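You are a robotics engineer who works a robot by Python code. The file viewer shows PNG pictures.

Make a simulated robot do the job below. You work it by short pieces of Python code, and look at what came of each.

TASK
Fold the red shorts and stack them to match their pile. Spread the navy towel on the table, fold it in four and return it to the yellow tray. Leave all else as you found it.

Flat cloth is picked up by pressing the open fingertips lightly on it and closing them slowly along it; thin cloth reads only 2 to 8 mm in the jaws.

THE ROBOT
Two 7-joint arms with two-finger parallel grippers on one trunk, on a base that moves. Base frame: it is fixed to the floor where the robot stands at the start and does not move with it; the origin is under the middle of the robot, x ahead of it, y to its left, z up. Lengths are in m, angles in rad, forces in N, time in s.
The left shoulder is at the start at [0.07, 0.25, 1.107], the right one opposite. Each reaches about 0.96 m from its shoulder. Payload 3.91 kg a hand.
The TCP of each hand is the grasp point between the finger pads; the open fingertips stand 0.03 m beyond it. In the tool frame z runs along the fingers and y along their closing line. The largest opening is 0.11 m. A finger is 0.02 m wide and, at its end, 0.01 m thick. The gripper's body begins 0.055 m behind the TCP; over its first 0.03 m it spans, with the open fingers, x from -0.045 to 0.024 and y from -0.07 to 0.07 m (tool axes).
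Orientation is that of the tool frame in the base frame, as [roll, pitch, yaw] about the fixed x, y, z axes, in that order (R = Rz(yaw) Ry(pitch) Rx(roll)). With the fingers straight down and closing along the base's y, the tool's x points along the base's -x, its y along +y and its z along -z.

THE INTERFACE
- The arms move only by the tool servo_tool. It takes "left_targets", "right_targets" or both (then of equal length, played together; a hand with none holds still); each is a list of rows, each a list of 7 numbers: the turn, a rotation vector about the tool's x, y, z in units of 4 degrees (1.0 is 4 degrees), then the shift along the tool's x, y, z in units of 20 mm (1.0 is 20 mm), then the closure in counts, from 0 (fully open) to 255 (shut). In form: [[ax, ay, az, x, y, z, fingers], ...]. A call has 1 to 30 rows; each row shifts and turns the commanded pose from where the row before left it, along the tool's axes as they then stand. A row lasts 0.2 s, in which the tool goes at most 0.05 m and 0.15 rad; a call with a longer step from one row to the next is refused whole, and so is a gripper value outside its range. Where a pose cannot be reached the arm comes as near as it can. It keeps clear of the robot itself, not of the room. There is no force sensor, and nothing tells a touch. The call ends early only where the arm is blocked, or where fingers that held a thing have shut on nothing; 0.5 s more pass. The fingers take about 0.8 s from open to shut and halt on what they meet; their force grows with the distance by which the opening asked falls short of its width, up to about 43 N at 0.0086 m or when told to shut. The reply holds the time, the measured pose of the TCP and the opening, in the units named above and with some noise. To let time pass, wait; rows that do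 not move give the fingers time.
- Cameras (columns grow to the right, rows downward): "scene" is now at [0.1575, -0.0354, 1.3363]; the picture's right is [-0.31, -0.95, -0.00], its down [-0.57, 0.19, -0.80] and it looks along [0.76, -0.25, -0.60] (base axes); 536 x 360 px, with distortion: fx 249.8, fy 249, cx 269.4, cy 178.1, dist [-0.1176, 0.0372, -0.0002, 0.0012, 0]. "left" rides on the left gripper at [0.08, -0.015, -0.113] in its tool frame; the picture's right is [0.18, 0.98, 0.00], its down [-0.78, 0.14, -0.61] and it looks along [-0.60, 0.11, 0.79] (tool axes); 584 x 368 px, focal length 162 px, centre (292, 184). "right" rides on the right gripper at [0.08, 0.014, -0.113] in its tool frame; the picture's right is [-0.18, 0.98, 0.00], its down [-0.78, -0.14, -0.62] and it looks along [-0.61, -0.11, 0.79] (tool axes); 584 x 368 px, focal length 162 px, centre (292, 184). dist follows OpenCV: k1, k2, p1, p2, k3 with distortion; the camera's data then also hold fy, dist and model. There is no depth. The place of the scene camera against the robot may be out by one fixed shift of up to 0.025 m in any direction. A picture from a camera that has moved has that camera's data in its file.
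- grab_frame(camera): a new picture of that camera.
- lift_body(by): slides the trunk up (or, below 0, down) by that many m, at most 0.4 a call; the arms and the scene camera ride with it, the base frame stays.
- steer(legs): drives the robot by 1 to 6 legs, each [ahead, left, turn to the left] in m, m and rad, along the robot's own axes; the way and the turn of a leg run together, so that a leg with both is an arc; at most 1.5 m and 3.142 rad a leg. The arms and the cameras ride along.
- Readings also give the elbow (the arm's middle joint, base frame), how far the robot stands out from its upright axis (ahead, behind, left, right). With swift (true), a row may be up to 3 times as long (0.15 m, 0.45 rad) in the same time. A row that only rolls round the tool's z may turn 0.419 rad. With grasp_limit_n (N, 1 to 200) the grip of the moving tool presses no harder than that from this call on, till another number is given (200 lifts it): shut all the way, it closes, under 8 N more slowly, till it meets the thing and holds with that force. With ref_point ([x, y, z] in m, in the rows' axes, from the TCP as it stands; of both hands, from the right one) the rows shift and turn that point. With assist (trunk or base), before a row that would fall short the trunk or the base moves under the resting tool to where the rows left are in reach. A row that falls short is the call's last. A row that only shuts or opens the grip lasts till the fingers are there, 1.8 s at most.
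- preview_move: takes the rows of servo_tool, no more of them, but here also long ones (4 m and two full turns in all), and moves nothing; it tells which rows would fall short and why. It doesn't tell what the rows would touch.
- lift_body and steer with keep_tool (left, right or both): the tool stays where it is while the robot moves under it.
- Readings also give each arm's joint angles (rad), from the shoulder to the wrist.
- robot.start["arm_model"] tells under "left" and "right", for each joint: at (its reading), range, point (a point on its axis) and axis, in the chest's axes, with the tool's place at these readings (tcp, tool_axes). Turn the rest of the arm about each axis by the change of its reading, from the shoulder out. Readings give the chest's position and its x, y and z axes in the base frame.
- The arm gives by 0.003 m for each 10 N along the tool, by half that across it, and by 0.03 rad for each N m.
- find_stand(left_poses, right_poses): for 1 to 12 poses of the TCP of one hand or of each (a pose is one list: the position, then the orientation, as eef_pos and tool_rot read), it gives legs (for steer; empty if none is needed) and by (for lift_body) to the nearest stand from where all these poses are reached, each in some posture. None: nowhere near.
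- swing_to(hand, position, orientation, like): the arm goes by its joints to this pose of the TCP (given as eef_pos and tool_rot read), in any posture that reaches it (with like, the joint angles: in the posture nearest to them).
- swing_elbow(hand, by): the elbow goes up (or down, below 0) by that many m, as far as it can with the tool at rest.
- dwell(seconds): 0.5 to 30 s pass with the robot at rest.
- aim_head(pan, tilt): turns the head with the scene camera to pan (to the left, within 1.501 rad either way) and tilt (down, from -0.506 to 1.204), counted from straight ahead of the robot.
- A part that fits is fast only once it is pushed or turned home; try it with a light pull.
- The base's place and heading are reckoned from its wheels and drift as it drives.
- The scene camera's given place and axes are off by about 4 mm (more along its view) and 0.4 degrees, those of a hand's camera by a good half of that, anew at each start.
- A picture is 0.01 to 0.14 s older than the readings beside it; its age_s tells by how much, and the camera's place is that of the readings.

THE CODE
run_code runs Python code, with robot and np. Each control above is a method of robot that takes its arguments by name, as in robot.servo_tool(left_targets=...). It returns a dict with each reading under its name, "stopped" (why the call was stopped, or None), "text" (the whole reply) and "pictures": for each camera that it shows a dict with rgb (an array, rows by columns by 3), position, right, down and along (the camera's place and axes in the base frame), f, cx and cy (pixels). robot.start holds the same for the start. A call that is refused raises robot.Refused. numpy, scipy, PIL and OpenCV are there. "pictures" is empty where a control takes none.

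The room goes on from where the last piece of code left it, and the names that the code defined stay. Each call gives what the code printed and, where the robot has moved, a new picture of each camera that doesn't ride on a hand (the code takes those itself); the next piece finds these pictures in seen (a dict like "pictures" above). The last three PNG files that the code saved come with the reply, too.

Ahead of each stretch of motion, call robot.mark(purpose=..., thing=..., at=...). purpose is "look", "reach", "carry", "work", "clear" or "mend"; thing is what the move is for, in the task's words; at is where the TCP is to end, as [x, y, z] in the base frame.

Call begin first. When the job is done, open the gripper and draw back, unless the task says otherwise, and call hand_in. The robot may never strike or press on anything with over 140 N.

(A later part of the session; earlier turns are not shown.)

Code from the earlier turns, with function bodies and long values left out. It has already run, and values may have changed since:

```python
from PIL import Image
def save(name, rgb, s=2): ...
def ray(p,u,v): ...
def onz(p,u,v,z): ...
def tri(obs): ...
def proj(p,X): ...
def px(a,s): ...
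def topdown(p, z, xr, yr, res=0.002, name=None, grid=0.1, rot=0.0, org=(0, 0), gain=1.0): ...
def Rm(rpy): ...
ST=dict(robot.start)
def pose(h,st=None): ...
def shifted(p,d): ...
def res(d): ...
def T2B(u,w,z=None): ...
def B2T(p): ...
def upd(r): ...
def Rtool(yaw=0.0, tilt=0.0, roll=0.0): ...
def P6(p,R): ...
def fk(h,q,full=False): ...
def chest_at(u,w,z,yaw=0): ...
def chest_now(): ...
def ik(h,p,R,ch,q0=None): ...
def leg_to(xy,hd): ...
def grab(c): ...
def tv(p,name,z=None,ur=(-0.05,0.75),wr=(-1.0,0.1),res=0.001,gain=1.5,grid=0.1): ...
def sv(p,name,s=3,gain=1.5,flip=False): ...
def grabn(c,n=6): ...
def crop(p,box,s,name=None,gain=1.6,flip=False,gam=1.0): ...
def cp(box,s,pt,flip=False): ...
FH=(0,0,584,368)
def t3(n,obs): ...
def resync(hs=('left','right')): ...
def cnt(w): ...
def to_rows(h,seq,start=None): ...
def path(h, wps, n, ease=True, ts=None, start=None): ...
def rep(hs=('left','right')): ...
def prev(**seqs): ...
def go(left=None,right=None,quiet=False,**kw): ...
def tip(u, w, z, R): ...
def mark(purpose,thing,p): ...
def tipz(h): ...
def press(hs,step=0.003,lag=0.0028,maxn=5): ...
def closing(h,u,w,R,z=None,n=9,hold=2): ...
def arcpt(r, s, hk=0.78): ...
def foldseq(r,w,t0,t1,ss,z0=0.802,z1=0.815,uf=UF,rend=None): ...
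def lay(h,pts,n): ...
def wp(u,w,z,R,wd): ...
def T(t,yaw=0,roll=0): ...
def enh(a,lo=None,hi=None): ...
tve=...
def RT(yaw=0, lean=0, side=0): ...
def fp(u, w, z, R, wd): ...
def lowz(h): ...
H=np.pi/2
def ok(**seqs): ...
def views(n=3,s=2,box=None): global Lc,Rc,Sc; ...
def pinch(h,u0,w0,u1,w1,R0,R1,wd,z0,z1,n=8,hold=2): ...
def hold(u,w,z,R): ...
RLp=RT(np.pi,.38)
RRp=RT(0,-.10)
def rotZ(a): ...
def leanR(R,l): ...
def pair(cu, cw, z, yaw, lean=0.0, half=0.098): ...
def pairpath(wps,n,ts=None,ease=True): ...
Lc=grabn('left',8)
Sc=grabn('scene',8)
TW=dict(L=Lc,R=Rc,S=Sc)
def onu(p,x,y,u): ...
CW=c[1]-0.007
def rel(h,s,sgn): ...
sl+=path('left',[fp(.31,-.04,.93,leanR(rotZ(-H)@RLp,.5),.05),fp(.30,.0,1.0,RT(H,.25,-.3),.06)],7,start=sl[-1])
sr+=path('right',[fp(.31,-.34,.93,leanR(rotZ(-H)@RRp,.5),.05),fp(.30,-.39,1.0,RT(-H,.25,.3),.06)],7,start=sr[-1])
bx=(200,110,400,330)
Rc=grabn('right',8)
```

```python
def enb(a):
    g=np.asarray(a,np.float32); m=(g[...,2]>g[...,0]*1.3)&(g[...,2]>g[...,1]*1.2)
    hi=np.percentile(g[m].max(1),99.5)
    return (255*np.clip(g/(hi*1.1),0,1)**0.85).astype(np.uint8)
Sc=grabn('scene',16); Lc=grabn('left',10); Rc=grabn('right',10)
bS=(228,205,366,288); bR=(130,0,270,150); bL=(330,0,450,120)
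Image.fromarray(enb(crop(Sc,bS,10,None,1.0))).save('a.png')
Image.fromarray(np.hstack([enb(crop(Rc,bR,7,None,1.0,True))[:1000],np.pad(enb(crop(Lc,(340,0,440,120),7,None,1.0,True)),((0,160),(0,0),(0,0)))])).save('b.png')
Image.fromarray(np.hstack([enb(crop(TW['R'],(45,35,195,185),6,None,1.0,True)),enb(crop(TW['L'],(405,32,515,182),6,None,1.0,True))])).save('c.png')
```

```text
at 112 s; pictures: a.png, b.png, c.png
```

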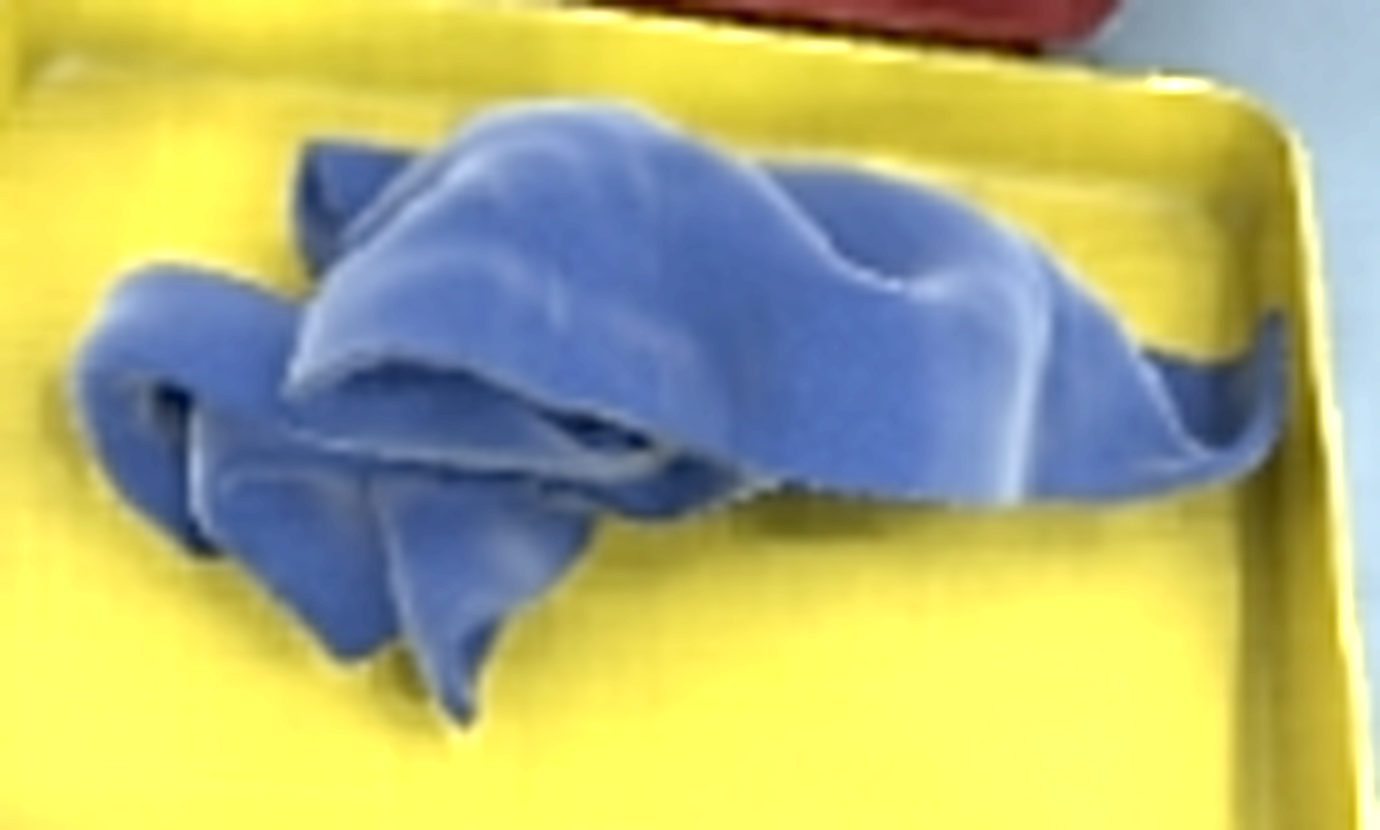

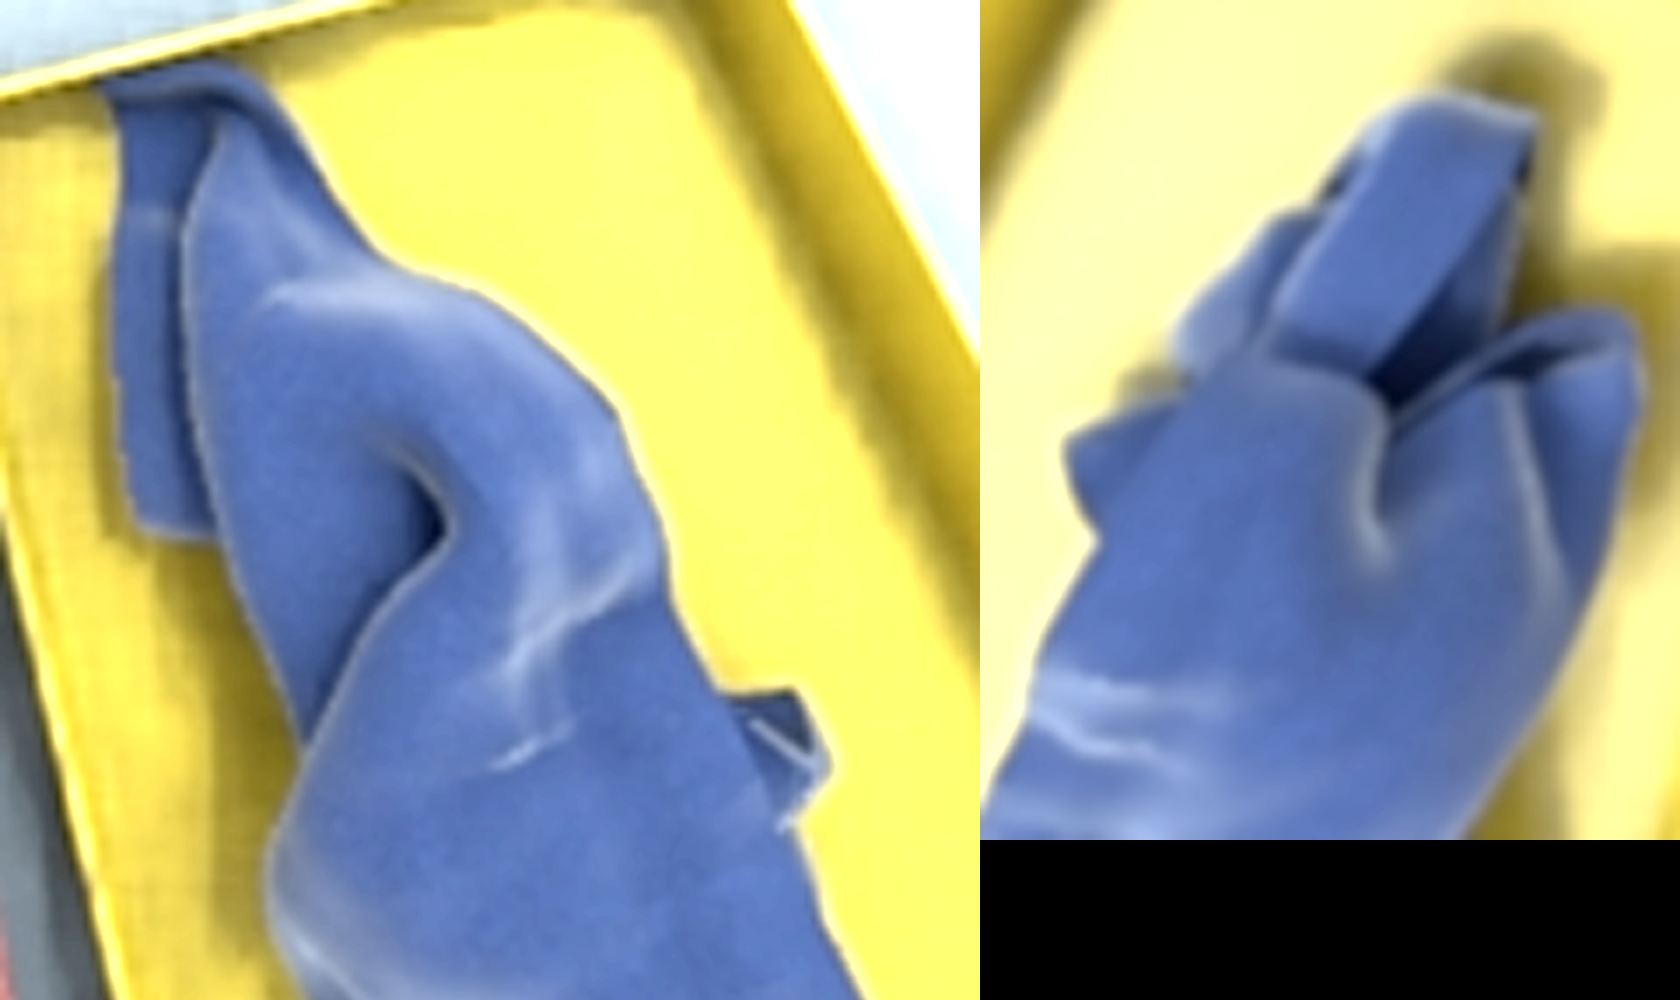

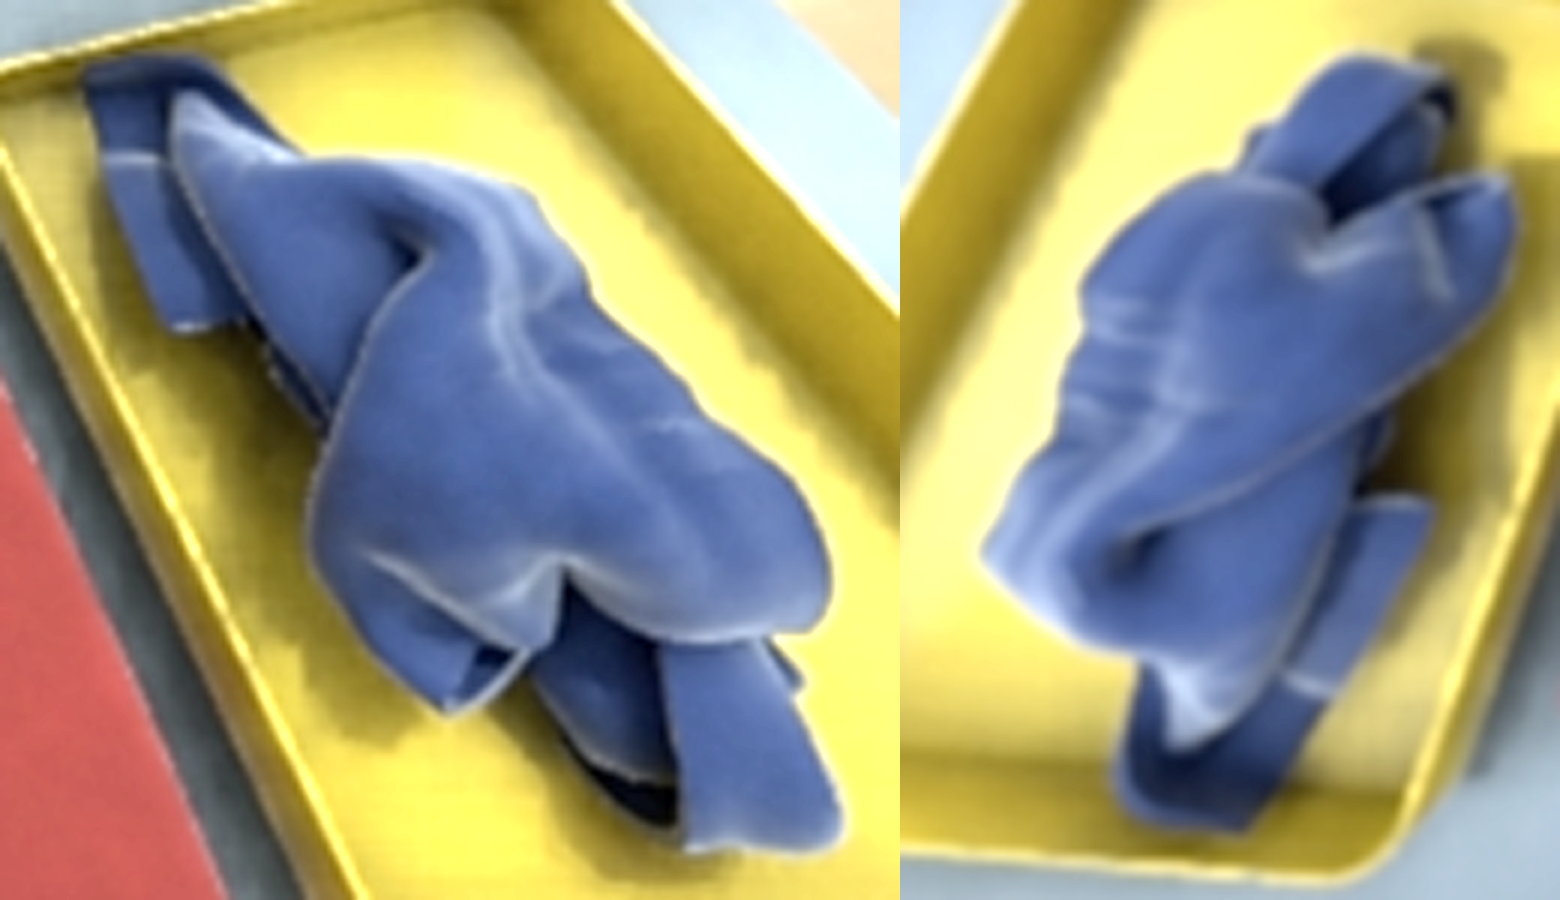

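```python
t3('corner A',[(Sc,*cp(bS,10,(1278,315))),(TW['R'],*cp((45,35,195,185),6,(82,68),True)),(TW['L'],*cp((405,32,515,182),6,(350,830),True))])
t3('corner A',[(Sc,*cp(bS,10,(1278,315))),(Rc,*cp(bR,7,(100,90),True))])
t3('strip end',[(Rc,*cp(bR,7,(135,530),True)),(TW['R'],*cp((45,35,195,185),6,(170,330),True)),(TW['L'],*cp((405,32,515,182),6,(535,505),True))])
t3('near tip',[(Sc,*cp(bS,10,(462,728))),(Rc,*cp(bR,7,(830,765),True)),(Lc,*cp((340,0,440,120),7,(85,440),True))])
RLa=RT(H,.2,-.45); RRa=RT(-H,.2,.45)
sl=path('left',[fp(.355,-.11,.90,RLa,.012),fp(.362,-.13,.86,RLa,.012),fp(.357,-.13,.836,RLa,.012)],11,ts=[.6,.82,1])
sr=path('right',[fp(.355,-.295,.90,RRa,.012),fp(.362,-.275,.86,RRa,.012),fp(.357,-.275,.836,RRa,.012)],11,ts=[.6,.82,1])
sl+=[sl[-1]]; sr+=[sr[-1]]
RRb=RT(-H,.25,.25)
sl+=path('left',[fp(.35,-.115,.88,RLa,.015),fp(.30,.0,.98,RT(H,.2,-.3),.05),fp(.25,.06,1.02,RT(H,.15,-.2),.06)],12,start=sl[-1])
sr+=path('right',[fp(.37,-.28,.885,RRa,.015),fp(.48,-.27,.89,RRb,.02),fp(.535,-.258,.87,RRb,.02),fp(.54,-.262,.848,RRb,.02)],12,start=sr[-1])
if ok(left=sl,right=sr):
    mark('work','pat the fold of the red shorts flat',sl[10][0])
    go(sl,sr); views(4,box=(200,110,400,230))
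```

```text
corner A [ 0.2648 -0.3662  0.8233] [0.002, 0.0023, 0.0018]
corner A [ 0.2641 -0.3654  0.8262] [0.0021, 0.0021]
strip end [ 0.2892 -0.257   0.8292] [0.0021, 0.0018, 0.0026]
near tip [ 0.1497 -0.1871  0.8176] [0.0076, 0.0074, 0.0012]
left max step 0.033 m 0.036 rad
right max step 0.031 m 0.050 rad
every row is in reach
t 117.7 chest z 1.1054
left T [0.2446 0.0644 1.058 ] err [-0.001  -0.0015  0.0011] rot err 0.003 w 0.0599 q [2.051, 1.162, -1.724, 2.122, -1.279, 1.468, -0.576] elb [-0.0079  0.3927  1.1849]
right T [ 0.5324 -0.269   0.8833] err [-0.0002  0.0002 -0.0001] rot err 0.003 w 0.0207 q [1.691, 0.265, -1.925, 1.108, -1.323, 0.986, -0.757] elb [ 0.2104 -0.5557  1.146 ]
at 119 s; pictures: scene, a.png, b.png, c.png
```

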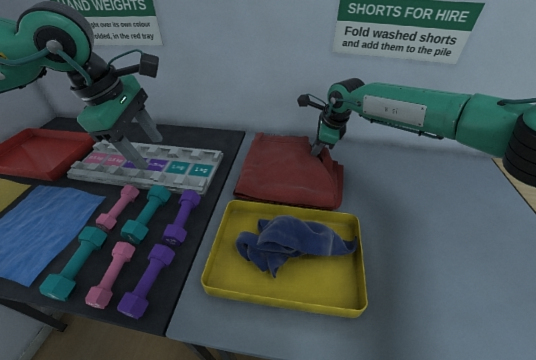

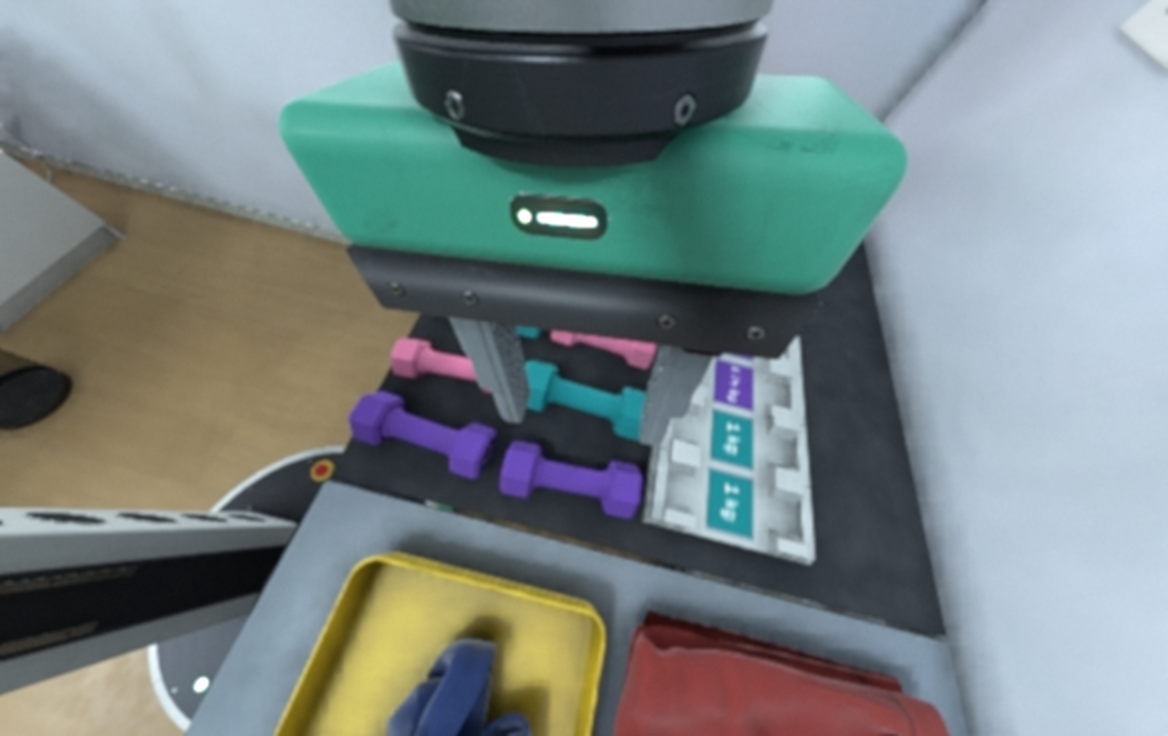

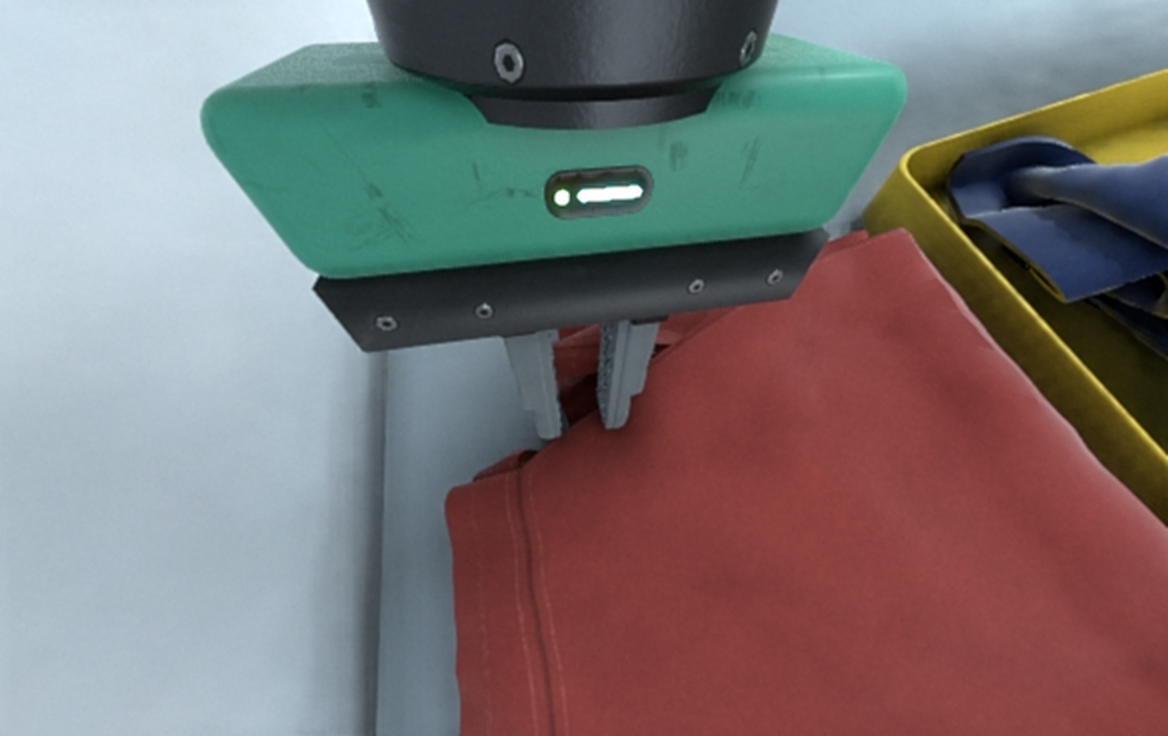

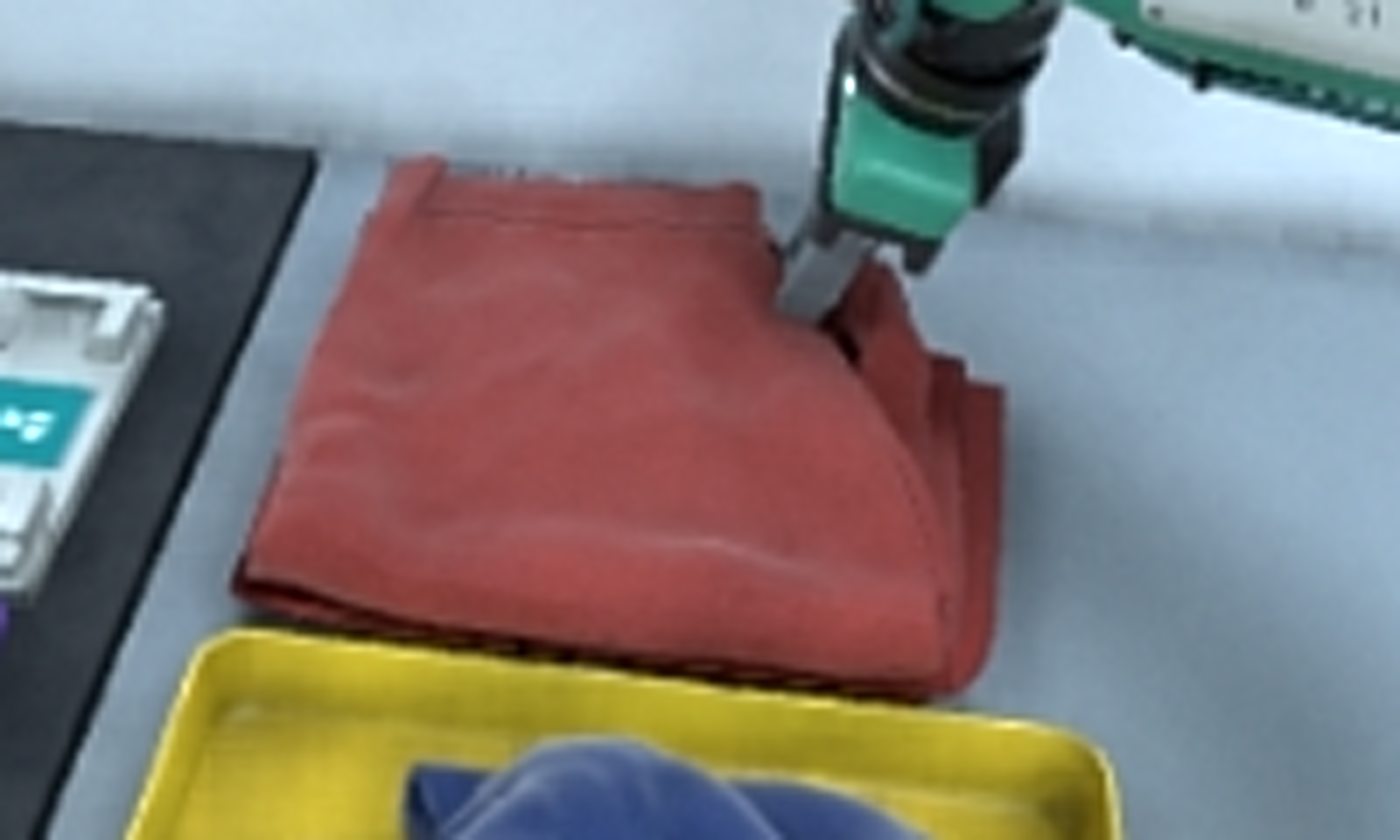

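```python
sr=path('right',[fp(.538,-.30,.841,RRb,.02),fp(.535,-.332,.832,RRb,.02),fp(.533,-.362,.83,RRb,.02)],8,ease=False)
mark('work','smooth the hem corner of the red shorts',sr[-1][0])
sr2=path('right',[fp(.52,-.38,.87,RRb,.025),fp(.40,-.35,.925,RT(-H,.1,.1),.04),fp(.285,-.30,.915,RT(-H,0,0),.05)],11,start=sr[-1])
if ok(right=sr+sr2):
    go(right=sr,quiet=True)
    mark('reach','corner of the navy towel',sr2[-1][0])
    go(right=sr2)
    Rc=grabn('right',8); Sc=grabn('scene',8)
    sv(Rc,'a.png',2.5,1.7,True); crop(Sc,(200,110,400,300),7,'b.png',1.9)
```

```text
right max step 0.041 m 0.058 rad
every row is in reach
t 124.1 chest z 1.1057
right T [ 0.284  -0.3007  0.9451] err [-0.001  -0.0007  0.0001] rot err 0.004 w 0.0504 q [1.997, 0.471, -2.005, 1.887, -1.274, 1.243, -0.297] elb [ 0.1562 -0.6339  1.249 ]
at 124 s; pictures: scene, a.png, b.png
```

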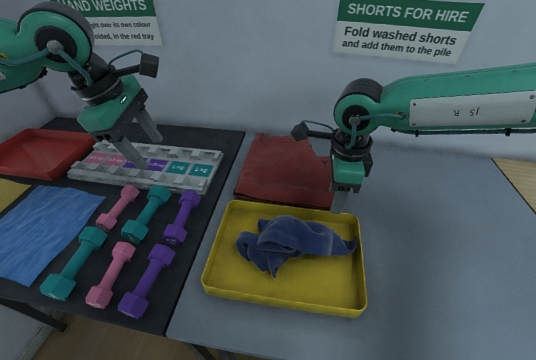

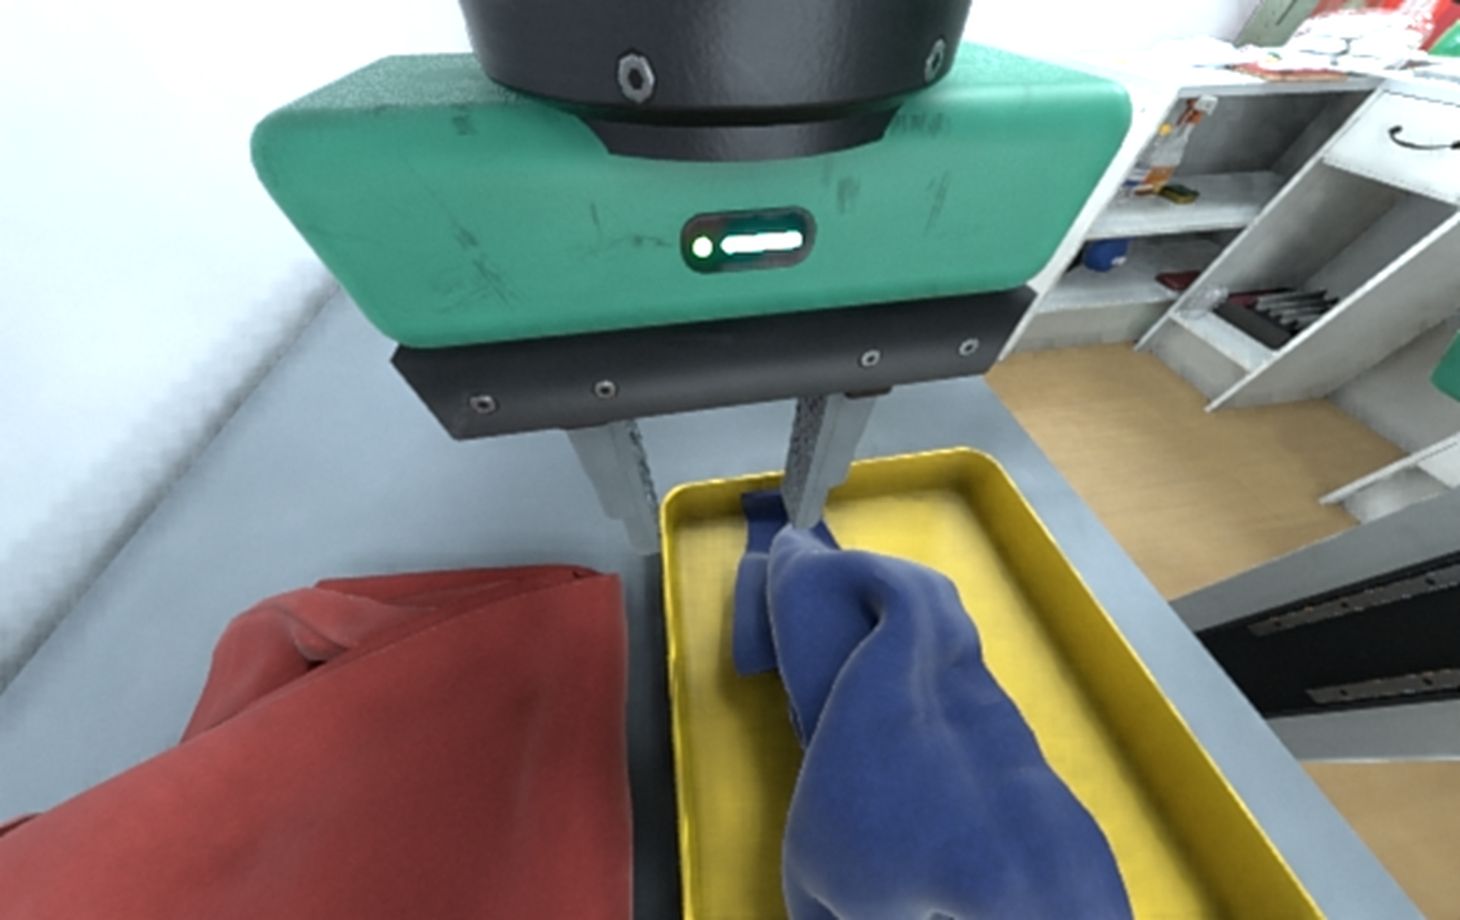

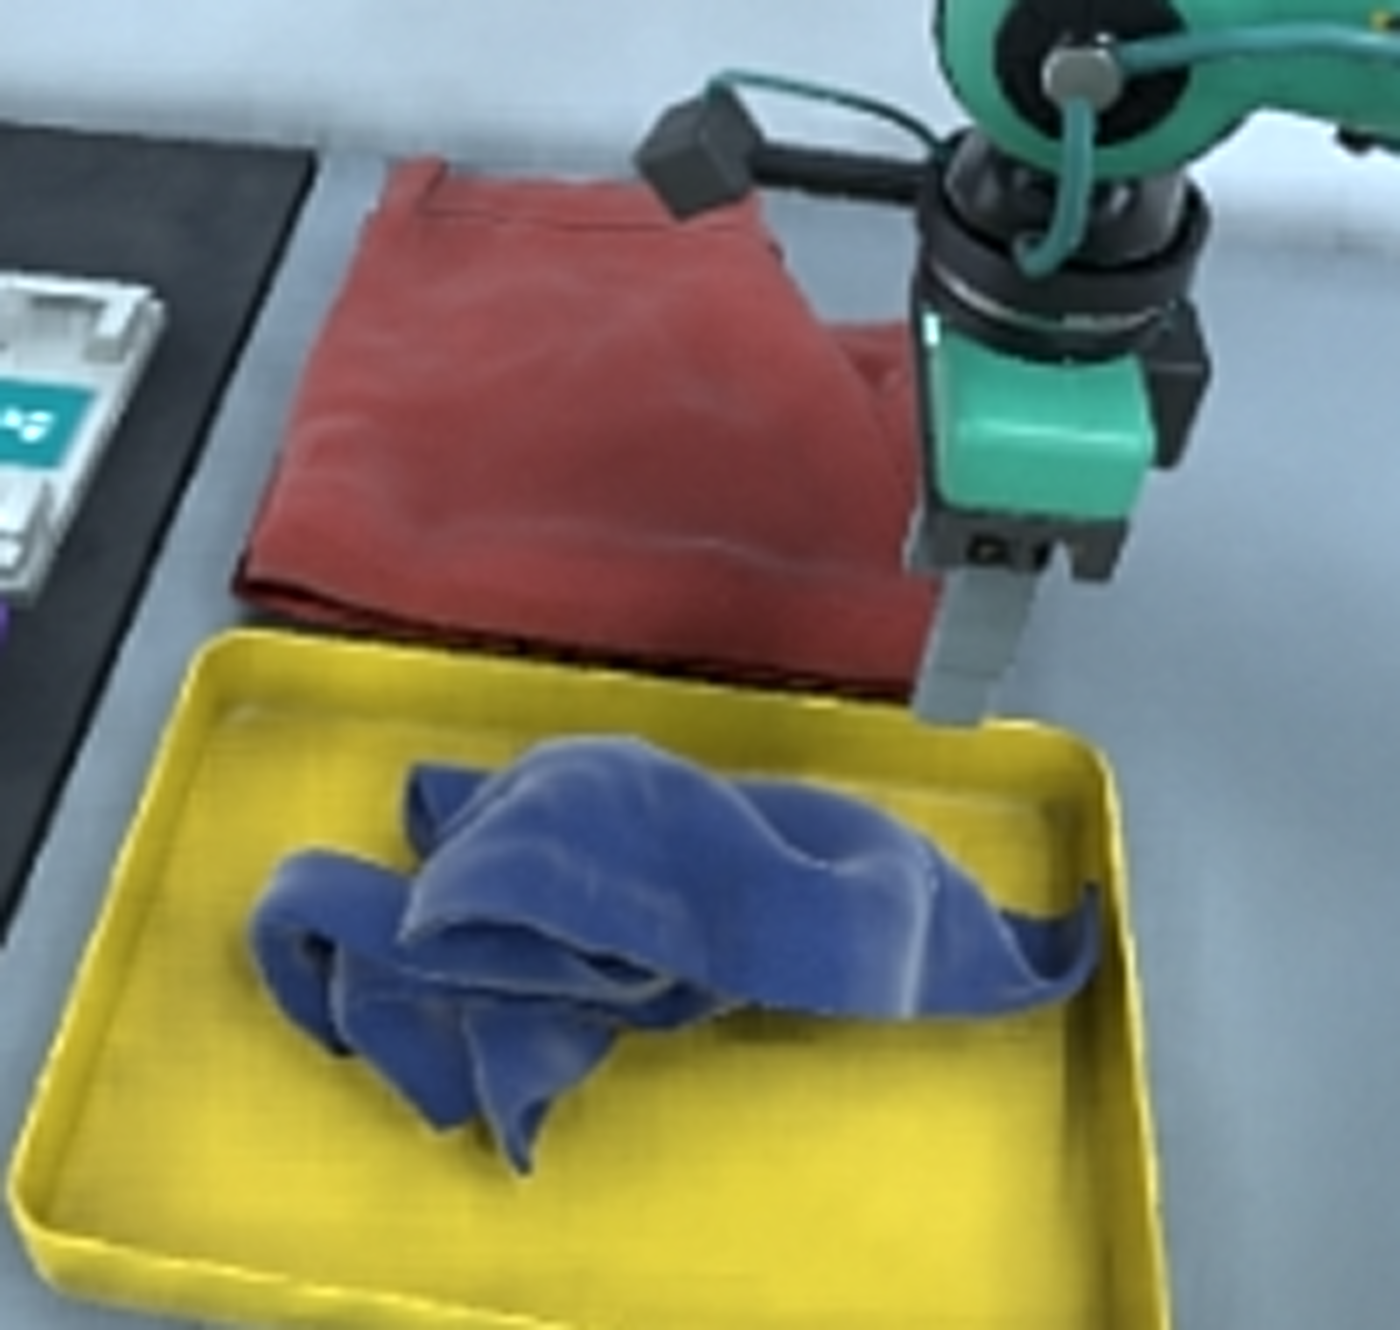

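```python
Rc=grabn('right',16)
bb=(215,55,305,190)
a=enb(crop(Rc,bb,9,None,1.0,True))
Image.fromarray(a).save('a.png')
tve(Rc,'b.png',0.81,(0.15,0.35),(-0.42,-0.2),0.00025,grid=0.02,gain=2.6);
```

```text
at 124 s; pictures: a.png, b.png
```

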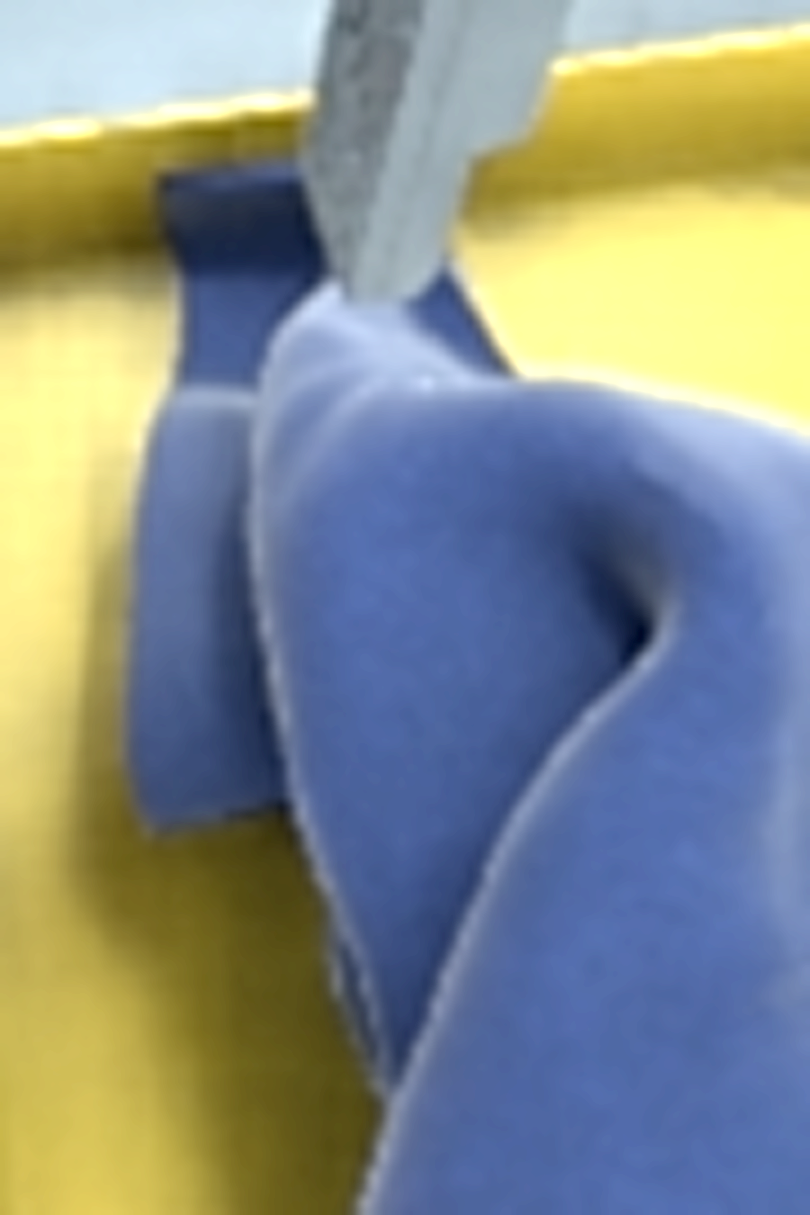

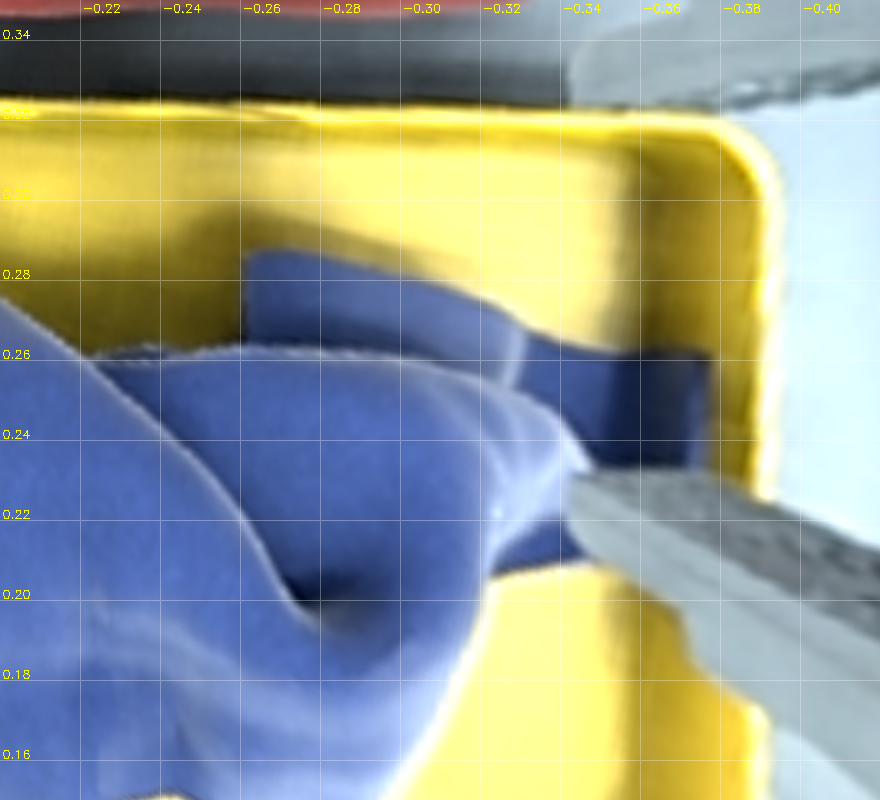

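```python
RA=RT(-H,0,-.06)
sr=path('right',[fp(.24,-.337,.875,RA,.064),fp(.237,-.343,.84,RA,.064),fp(.237,-.344,.803,RA,.064)],9)
sr+=pinch('right',.237,-.344,.242,-.344,RA,RA,.064,.802,.802,n=7)
if ok(right=sr):
    mark('reach','corner of the navy towel',sr[-1][0])
    go(right=sr); print(lowz('right'))
    Rc=grabn('right',4); Sc=grabn('scene',4)
    sv(Rc,'a.png',2.5,1.7,True); crop(Sc,(200,110,400,330),5,'b.png',1.9)
```

```text
right max step 0.021 m 0.017 rad
every row is in reach
t 129.5 chest z 1.1059
right T [ 0.2413 -0.3426  0.8335] err [-0.0007 -0.0004  0.001 ] rot err 0.005 w 0.0087 q [1.885, 0.503, -2.173, 2.025, -1.518, 1.117, -0.157] elb [ 0.1652 -0.6469  1.2062]
0.8028786730047088
at 130 s; pictures: scene, a.png, b.png
```

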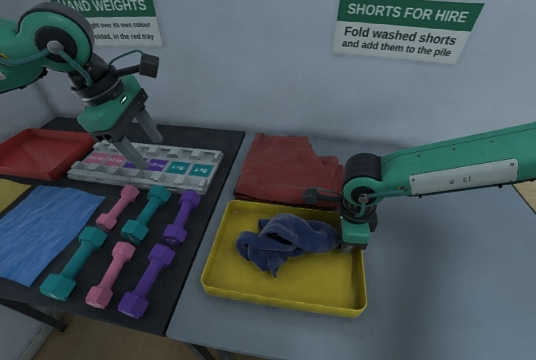

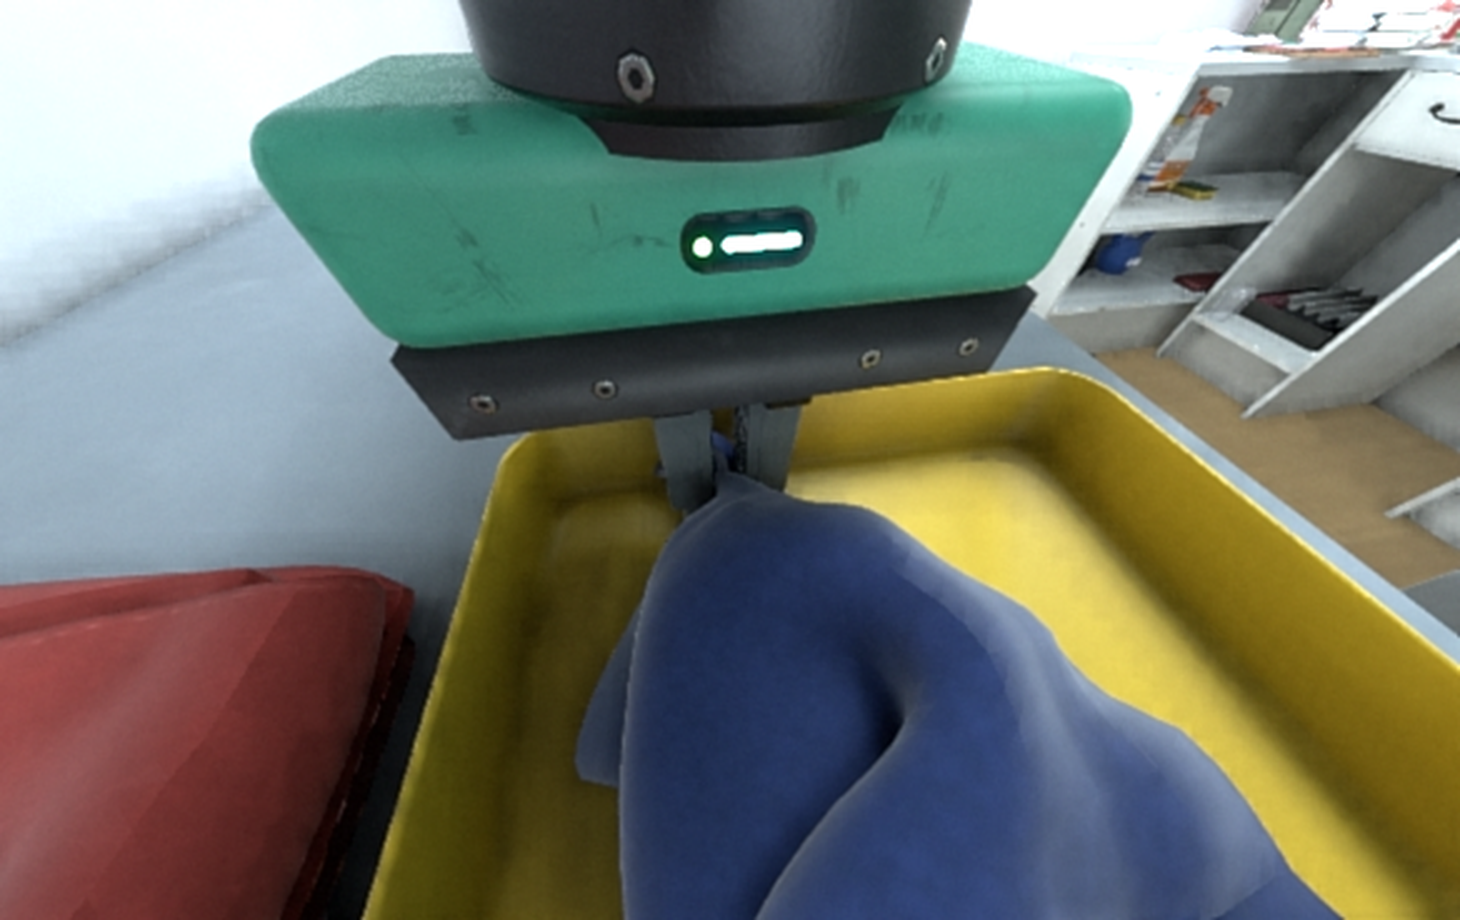

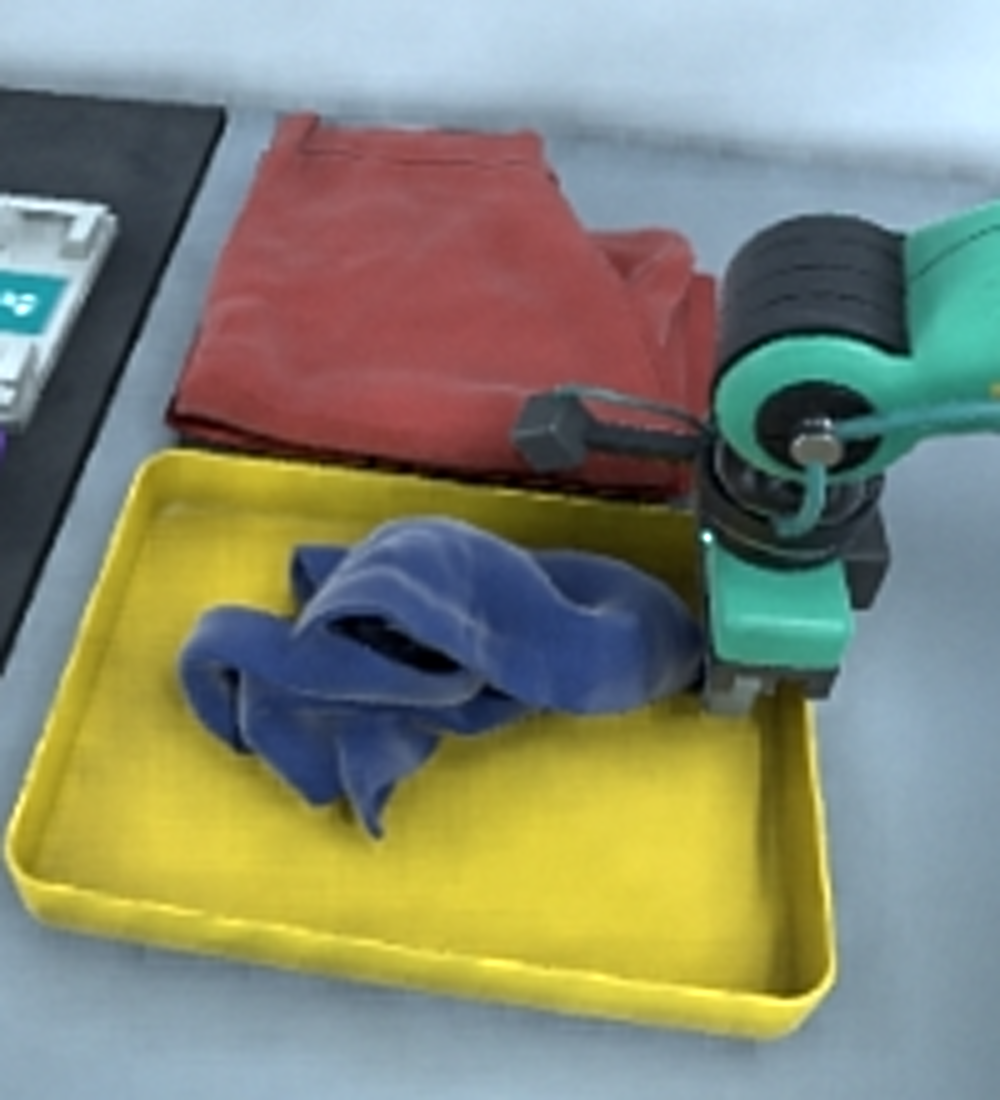

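```python
sr=path('right',[hold(.235,-.325,.87,RA),hold(.215,-.28,.98,RT(-H,0,-.1)),hold(.21,-.27,1.07,RT(-H,0,-.15))],10)
if ok(right=sr):
    mark('carry','navy towel',sr[-1][0]+[0,0,.3])
    go(right=sr)
    r=upd(robot.lift_body(by=0.30)); resync(); rep(); print(ST['chest position'])
    views(4)
```

```text
right max step 0.038 m 0.016 rad
every row is in reach
t 132.6 chest z 1.1059
right T [ 0.2095 -0.2673  1.1007] err [-0.0005 -0.0017 -0.0005] rot err 0.005 w 0.0085 q [2.264, 0.375, -1.843, 1.904, -0.986, 1.536, -0.199] elb [ 0.1169 -0.5969  1.3439]
left T [0.2452 0.0649 1.3571] err [0. 0. 0.] rot err 0.000 w 0.0599 q [2.046, 1.162, -1.724, 2.122, -1.283, 1.464, -0.578] elb [-0.0079  0.3928  1.4849]
right T [ 0.2099 -0.2664  1.4002] err [0. 0. 0.] rot err 0.000 w 0.0085 q [2.264, 0.375, -1.843, 1.908, -0.986, 1.532, -0.197] elb [ 0.1169 -0.5968  1.645 ]
[0.3492, -0.286, 1.406]
at 138 s; pictures: scene, a.png, b.png, c.png
```

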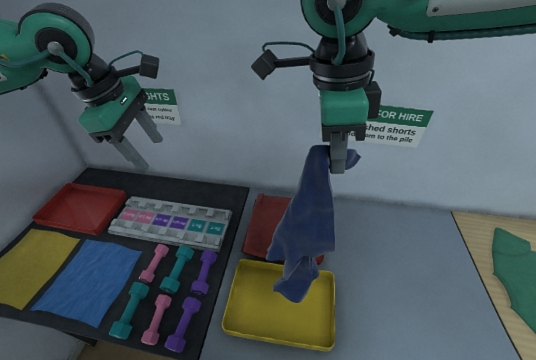

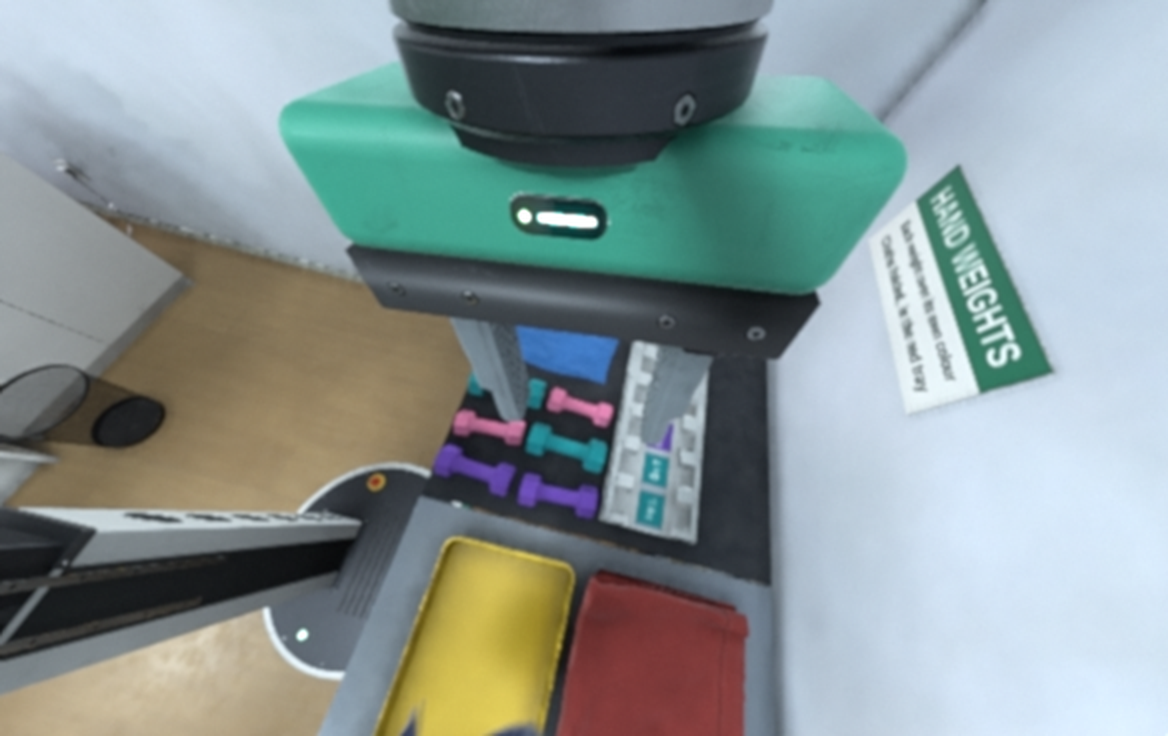

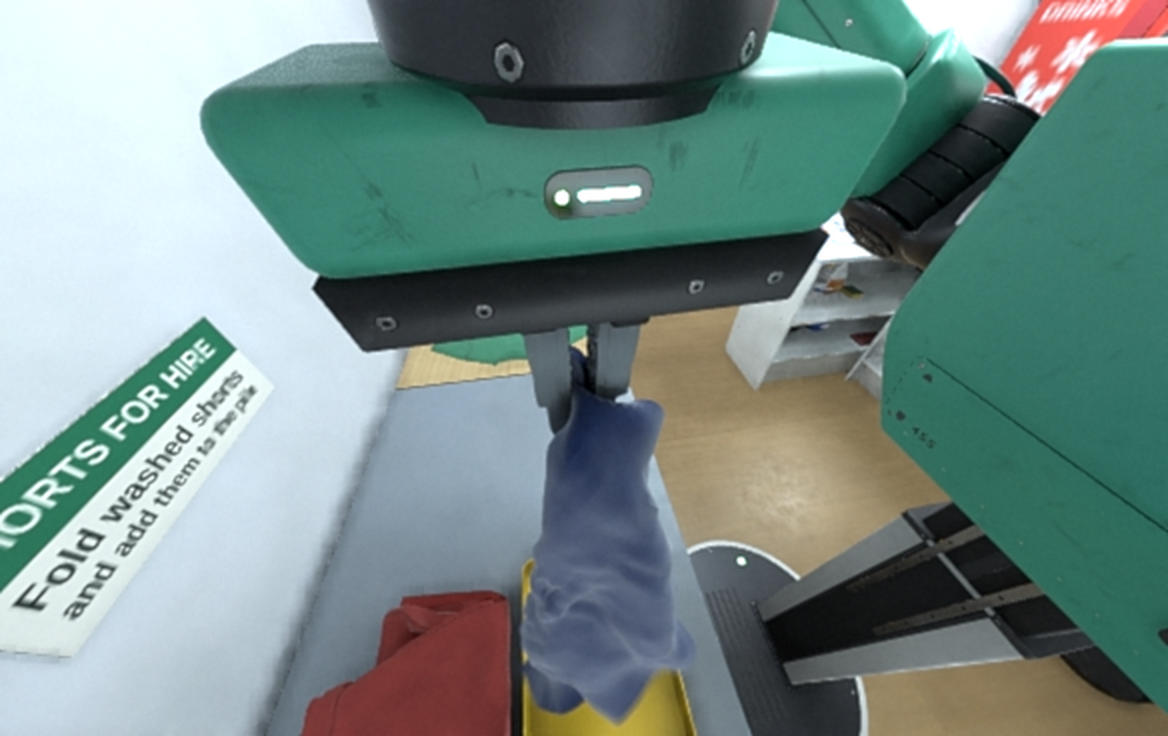

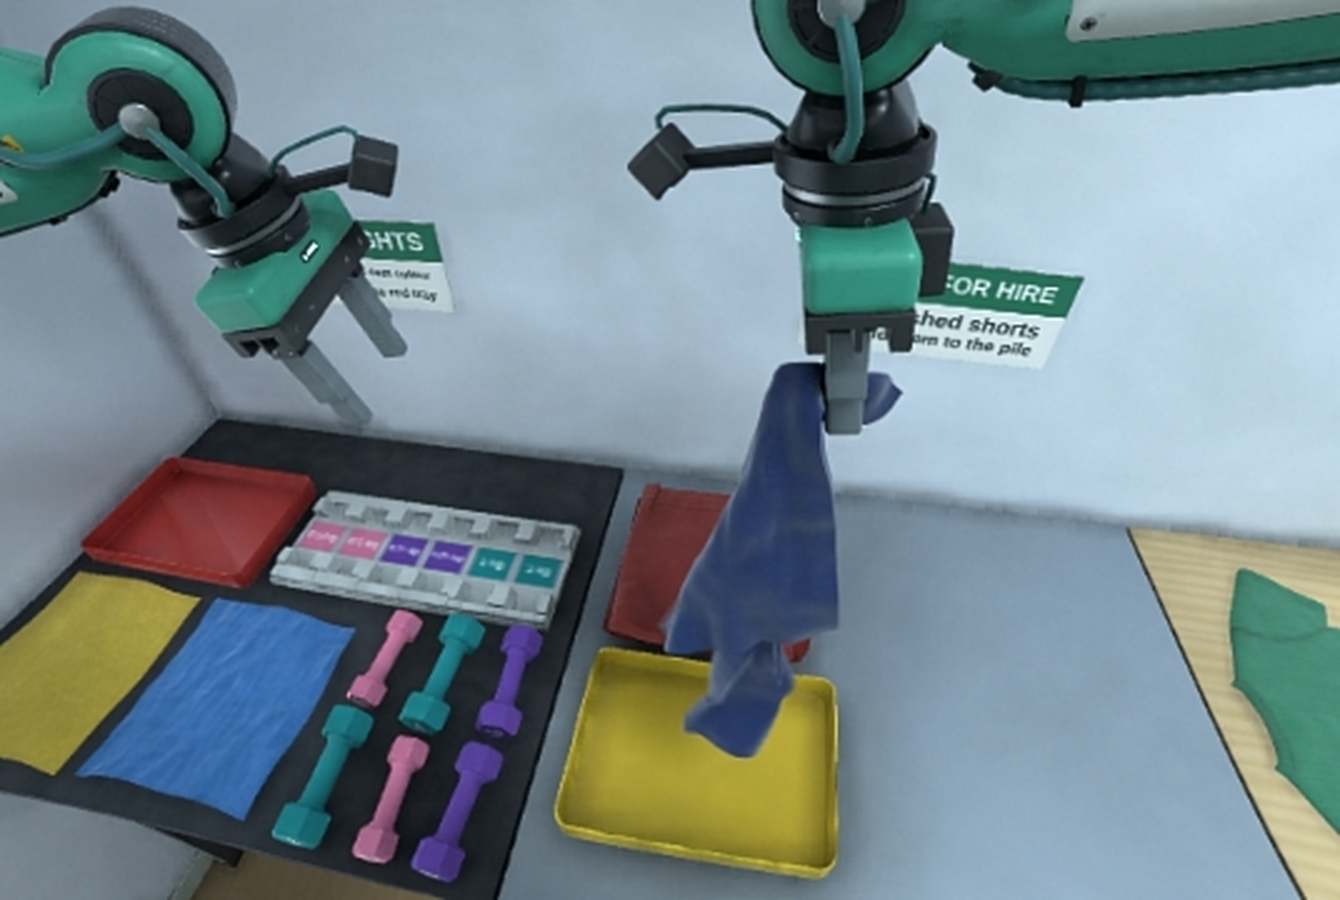

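```python
Sc=grabn('scene',12); Rc=grabn('right',10); Lc=grabn('left',6)
bS=(255,135,370,310); bR=(225,0,335,200)
Image.fromarray(enb(crop(Sc,bS,7,None,1.0))).save('a.png')
Image.fromarray(enb(crop(Rc,bR,6,None,1.0,True))).save('b.png')
crop(Lc,(290,0,420,60),8,'c.png',1.6,True);
```

```text
at 139 s; pictures: a.png, b.png, c.png
```

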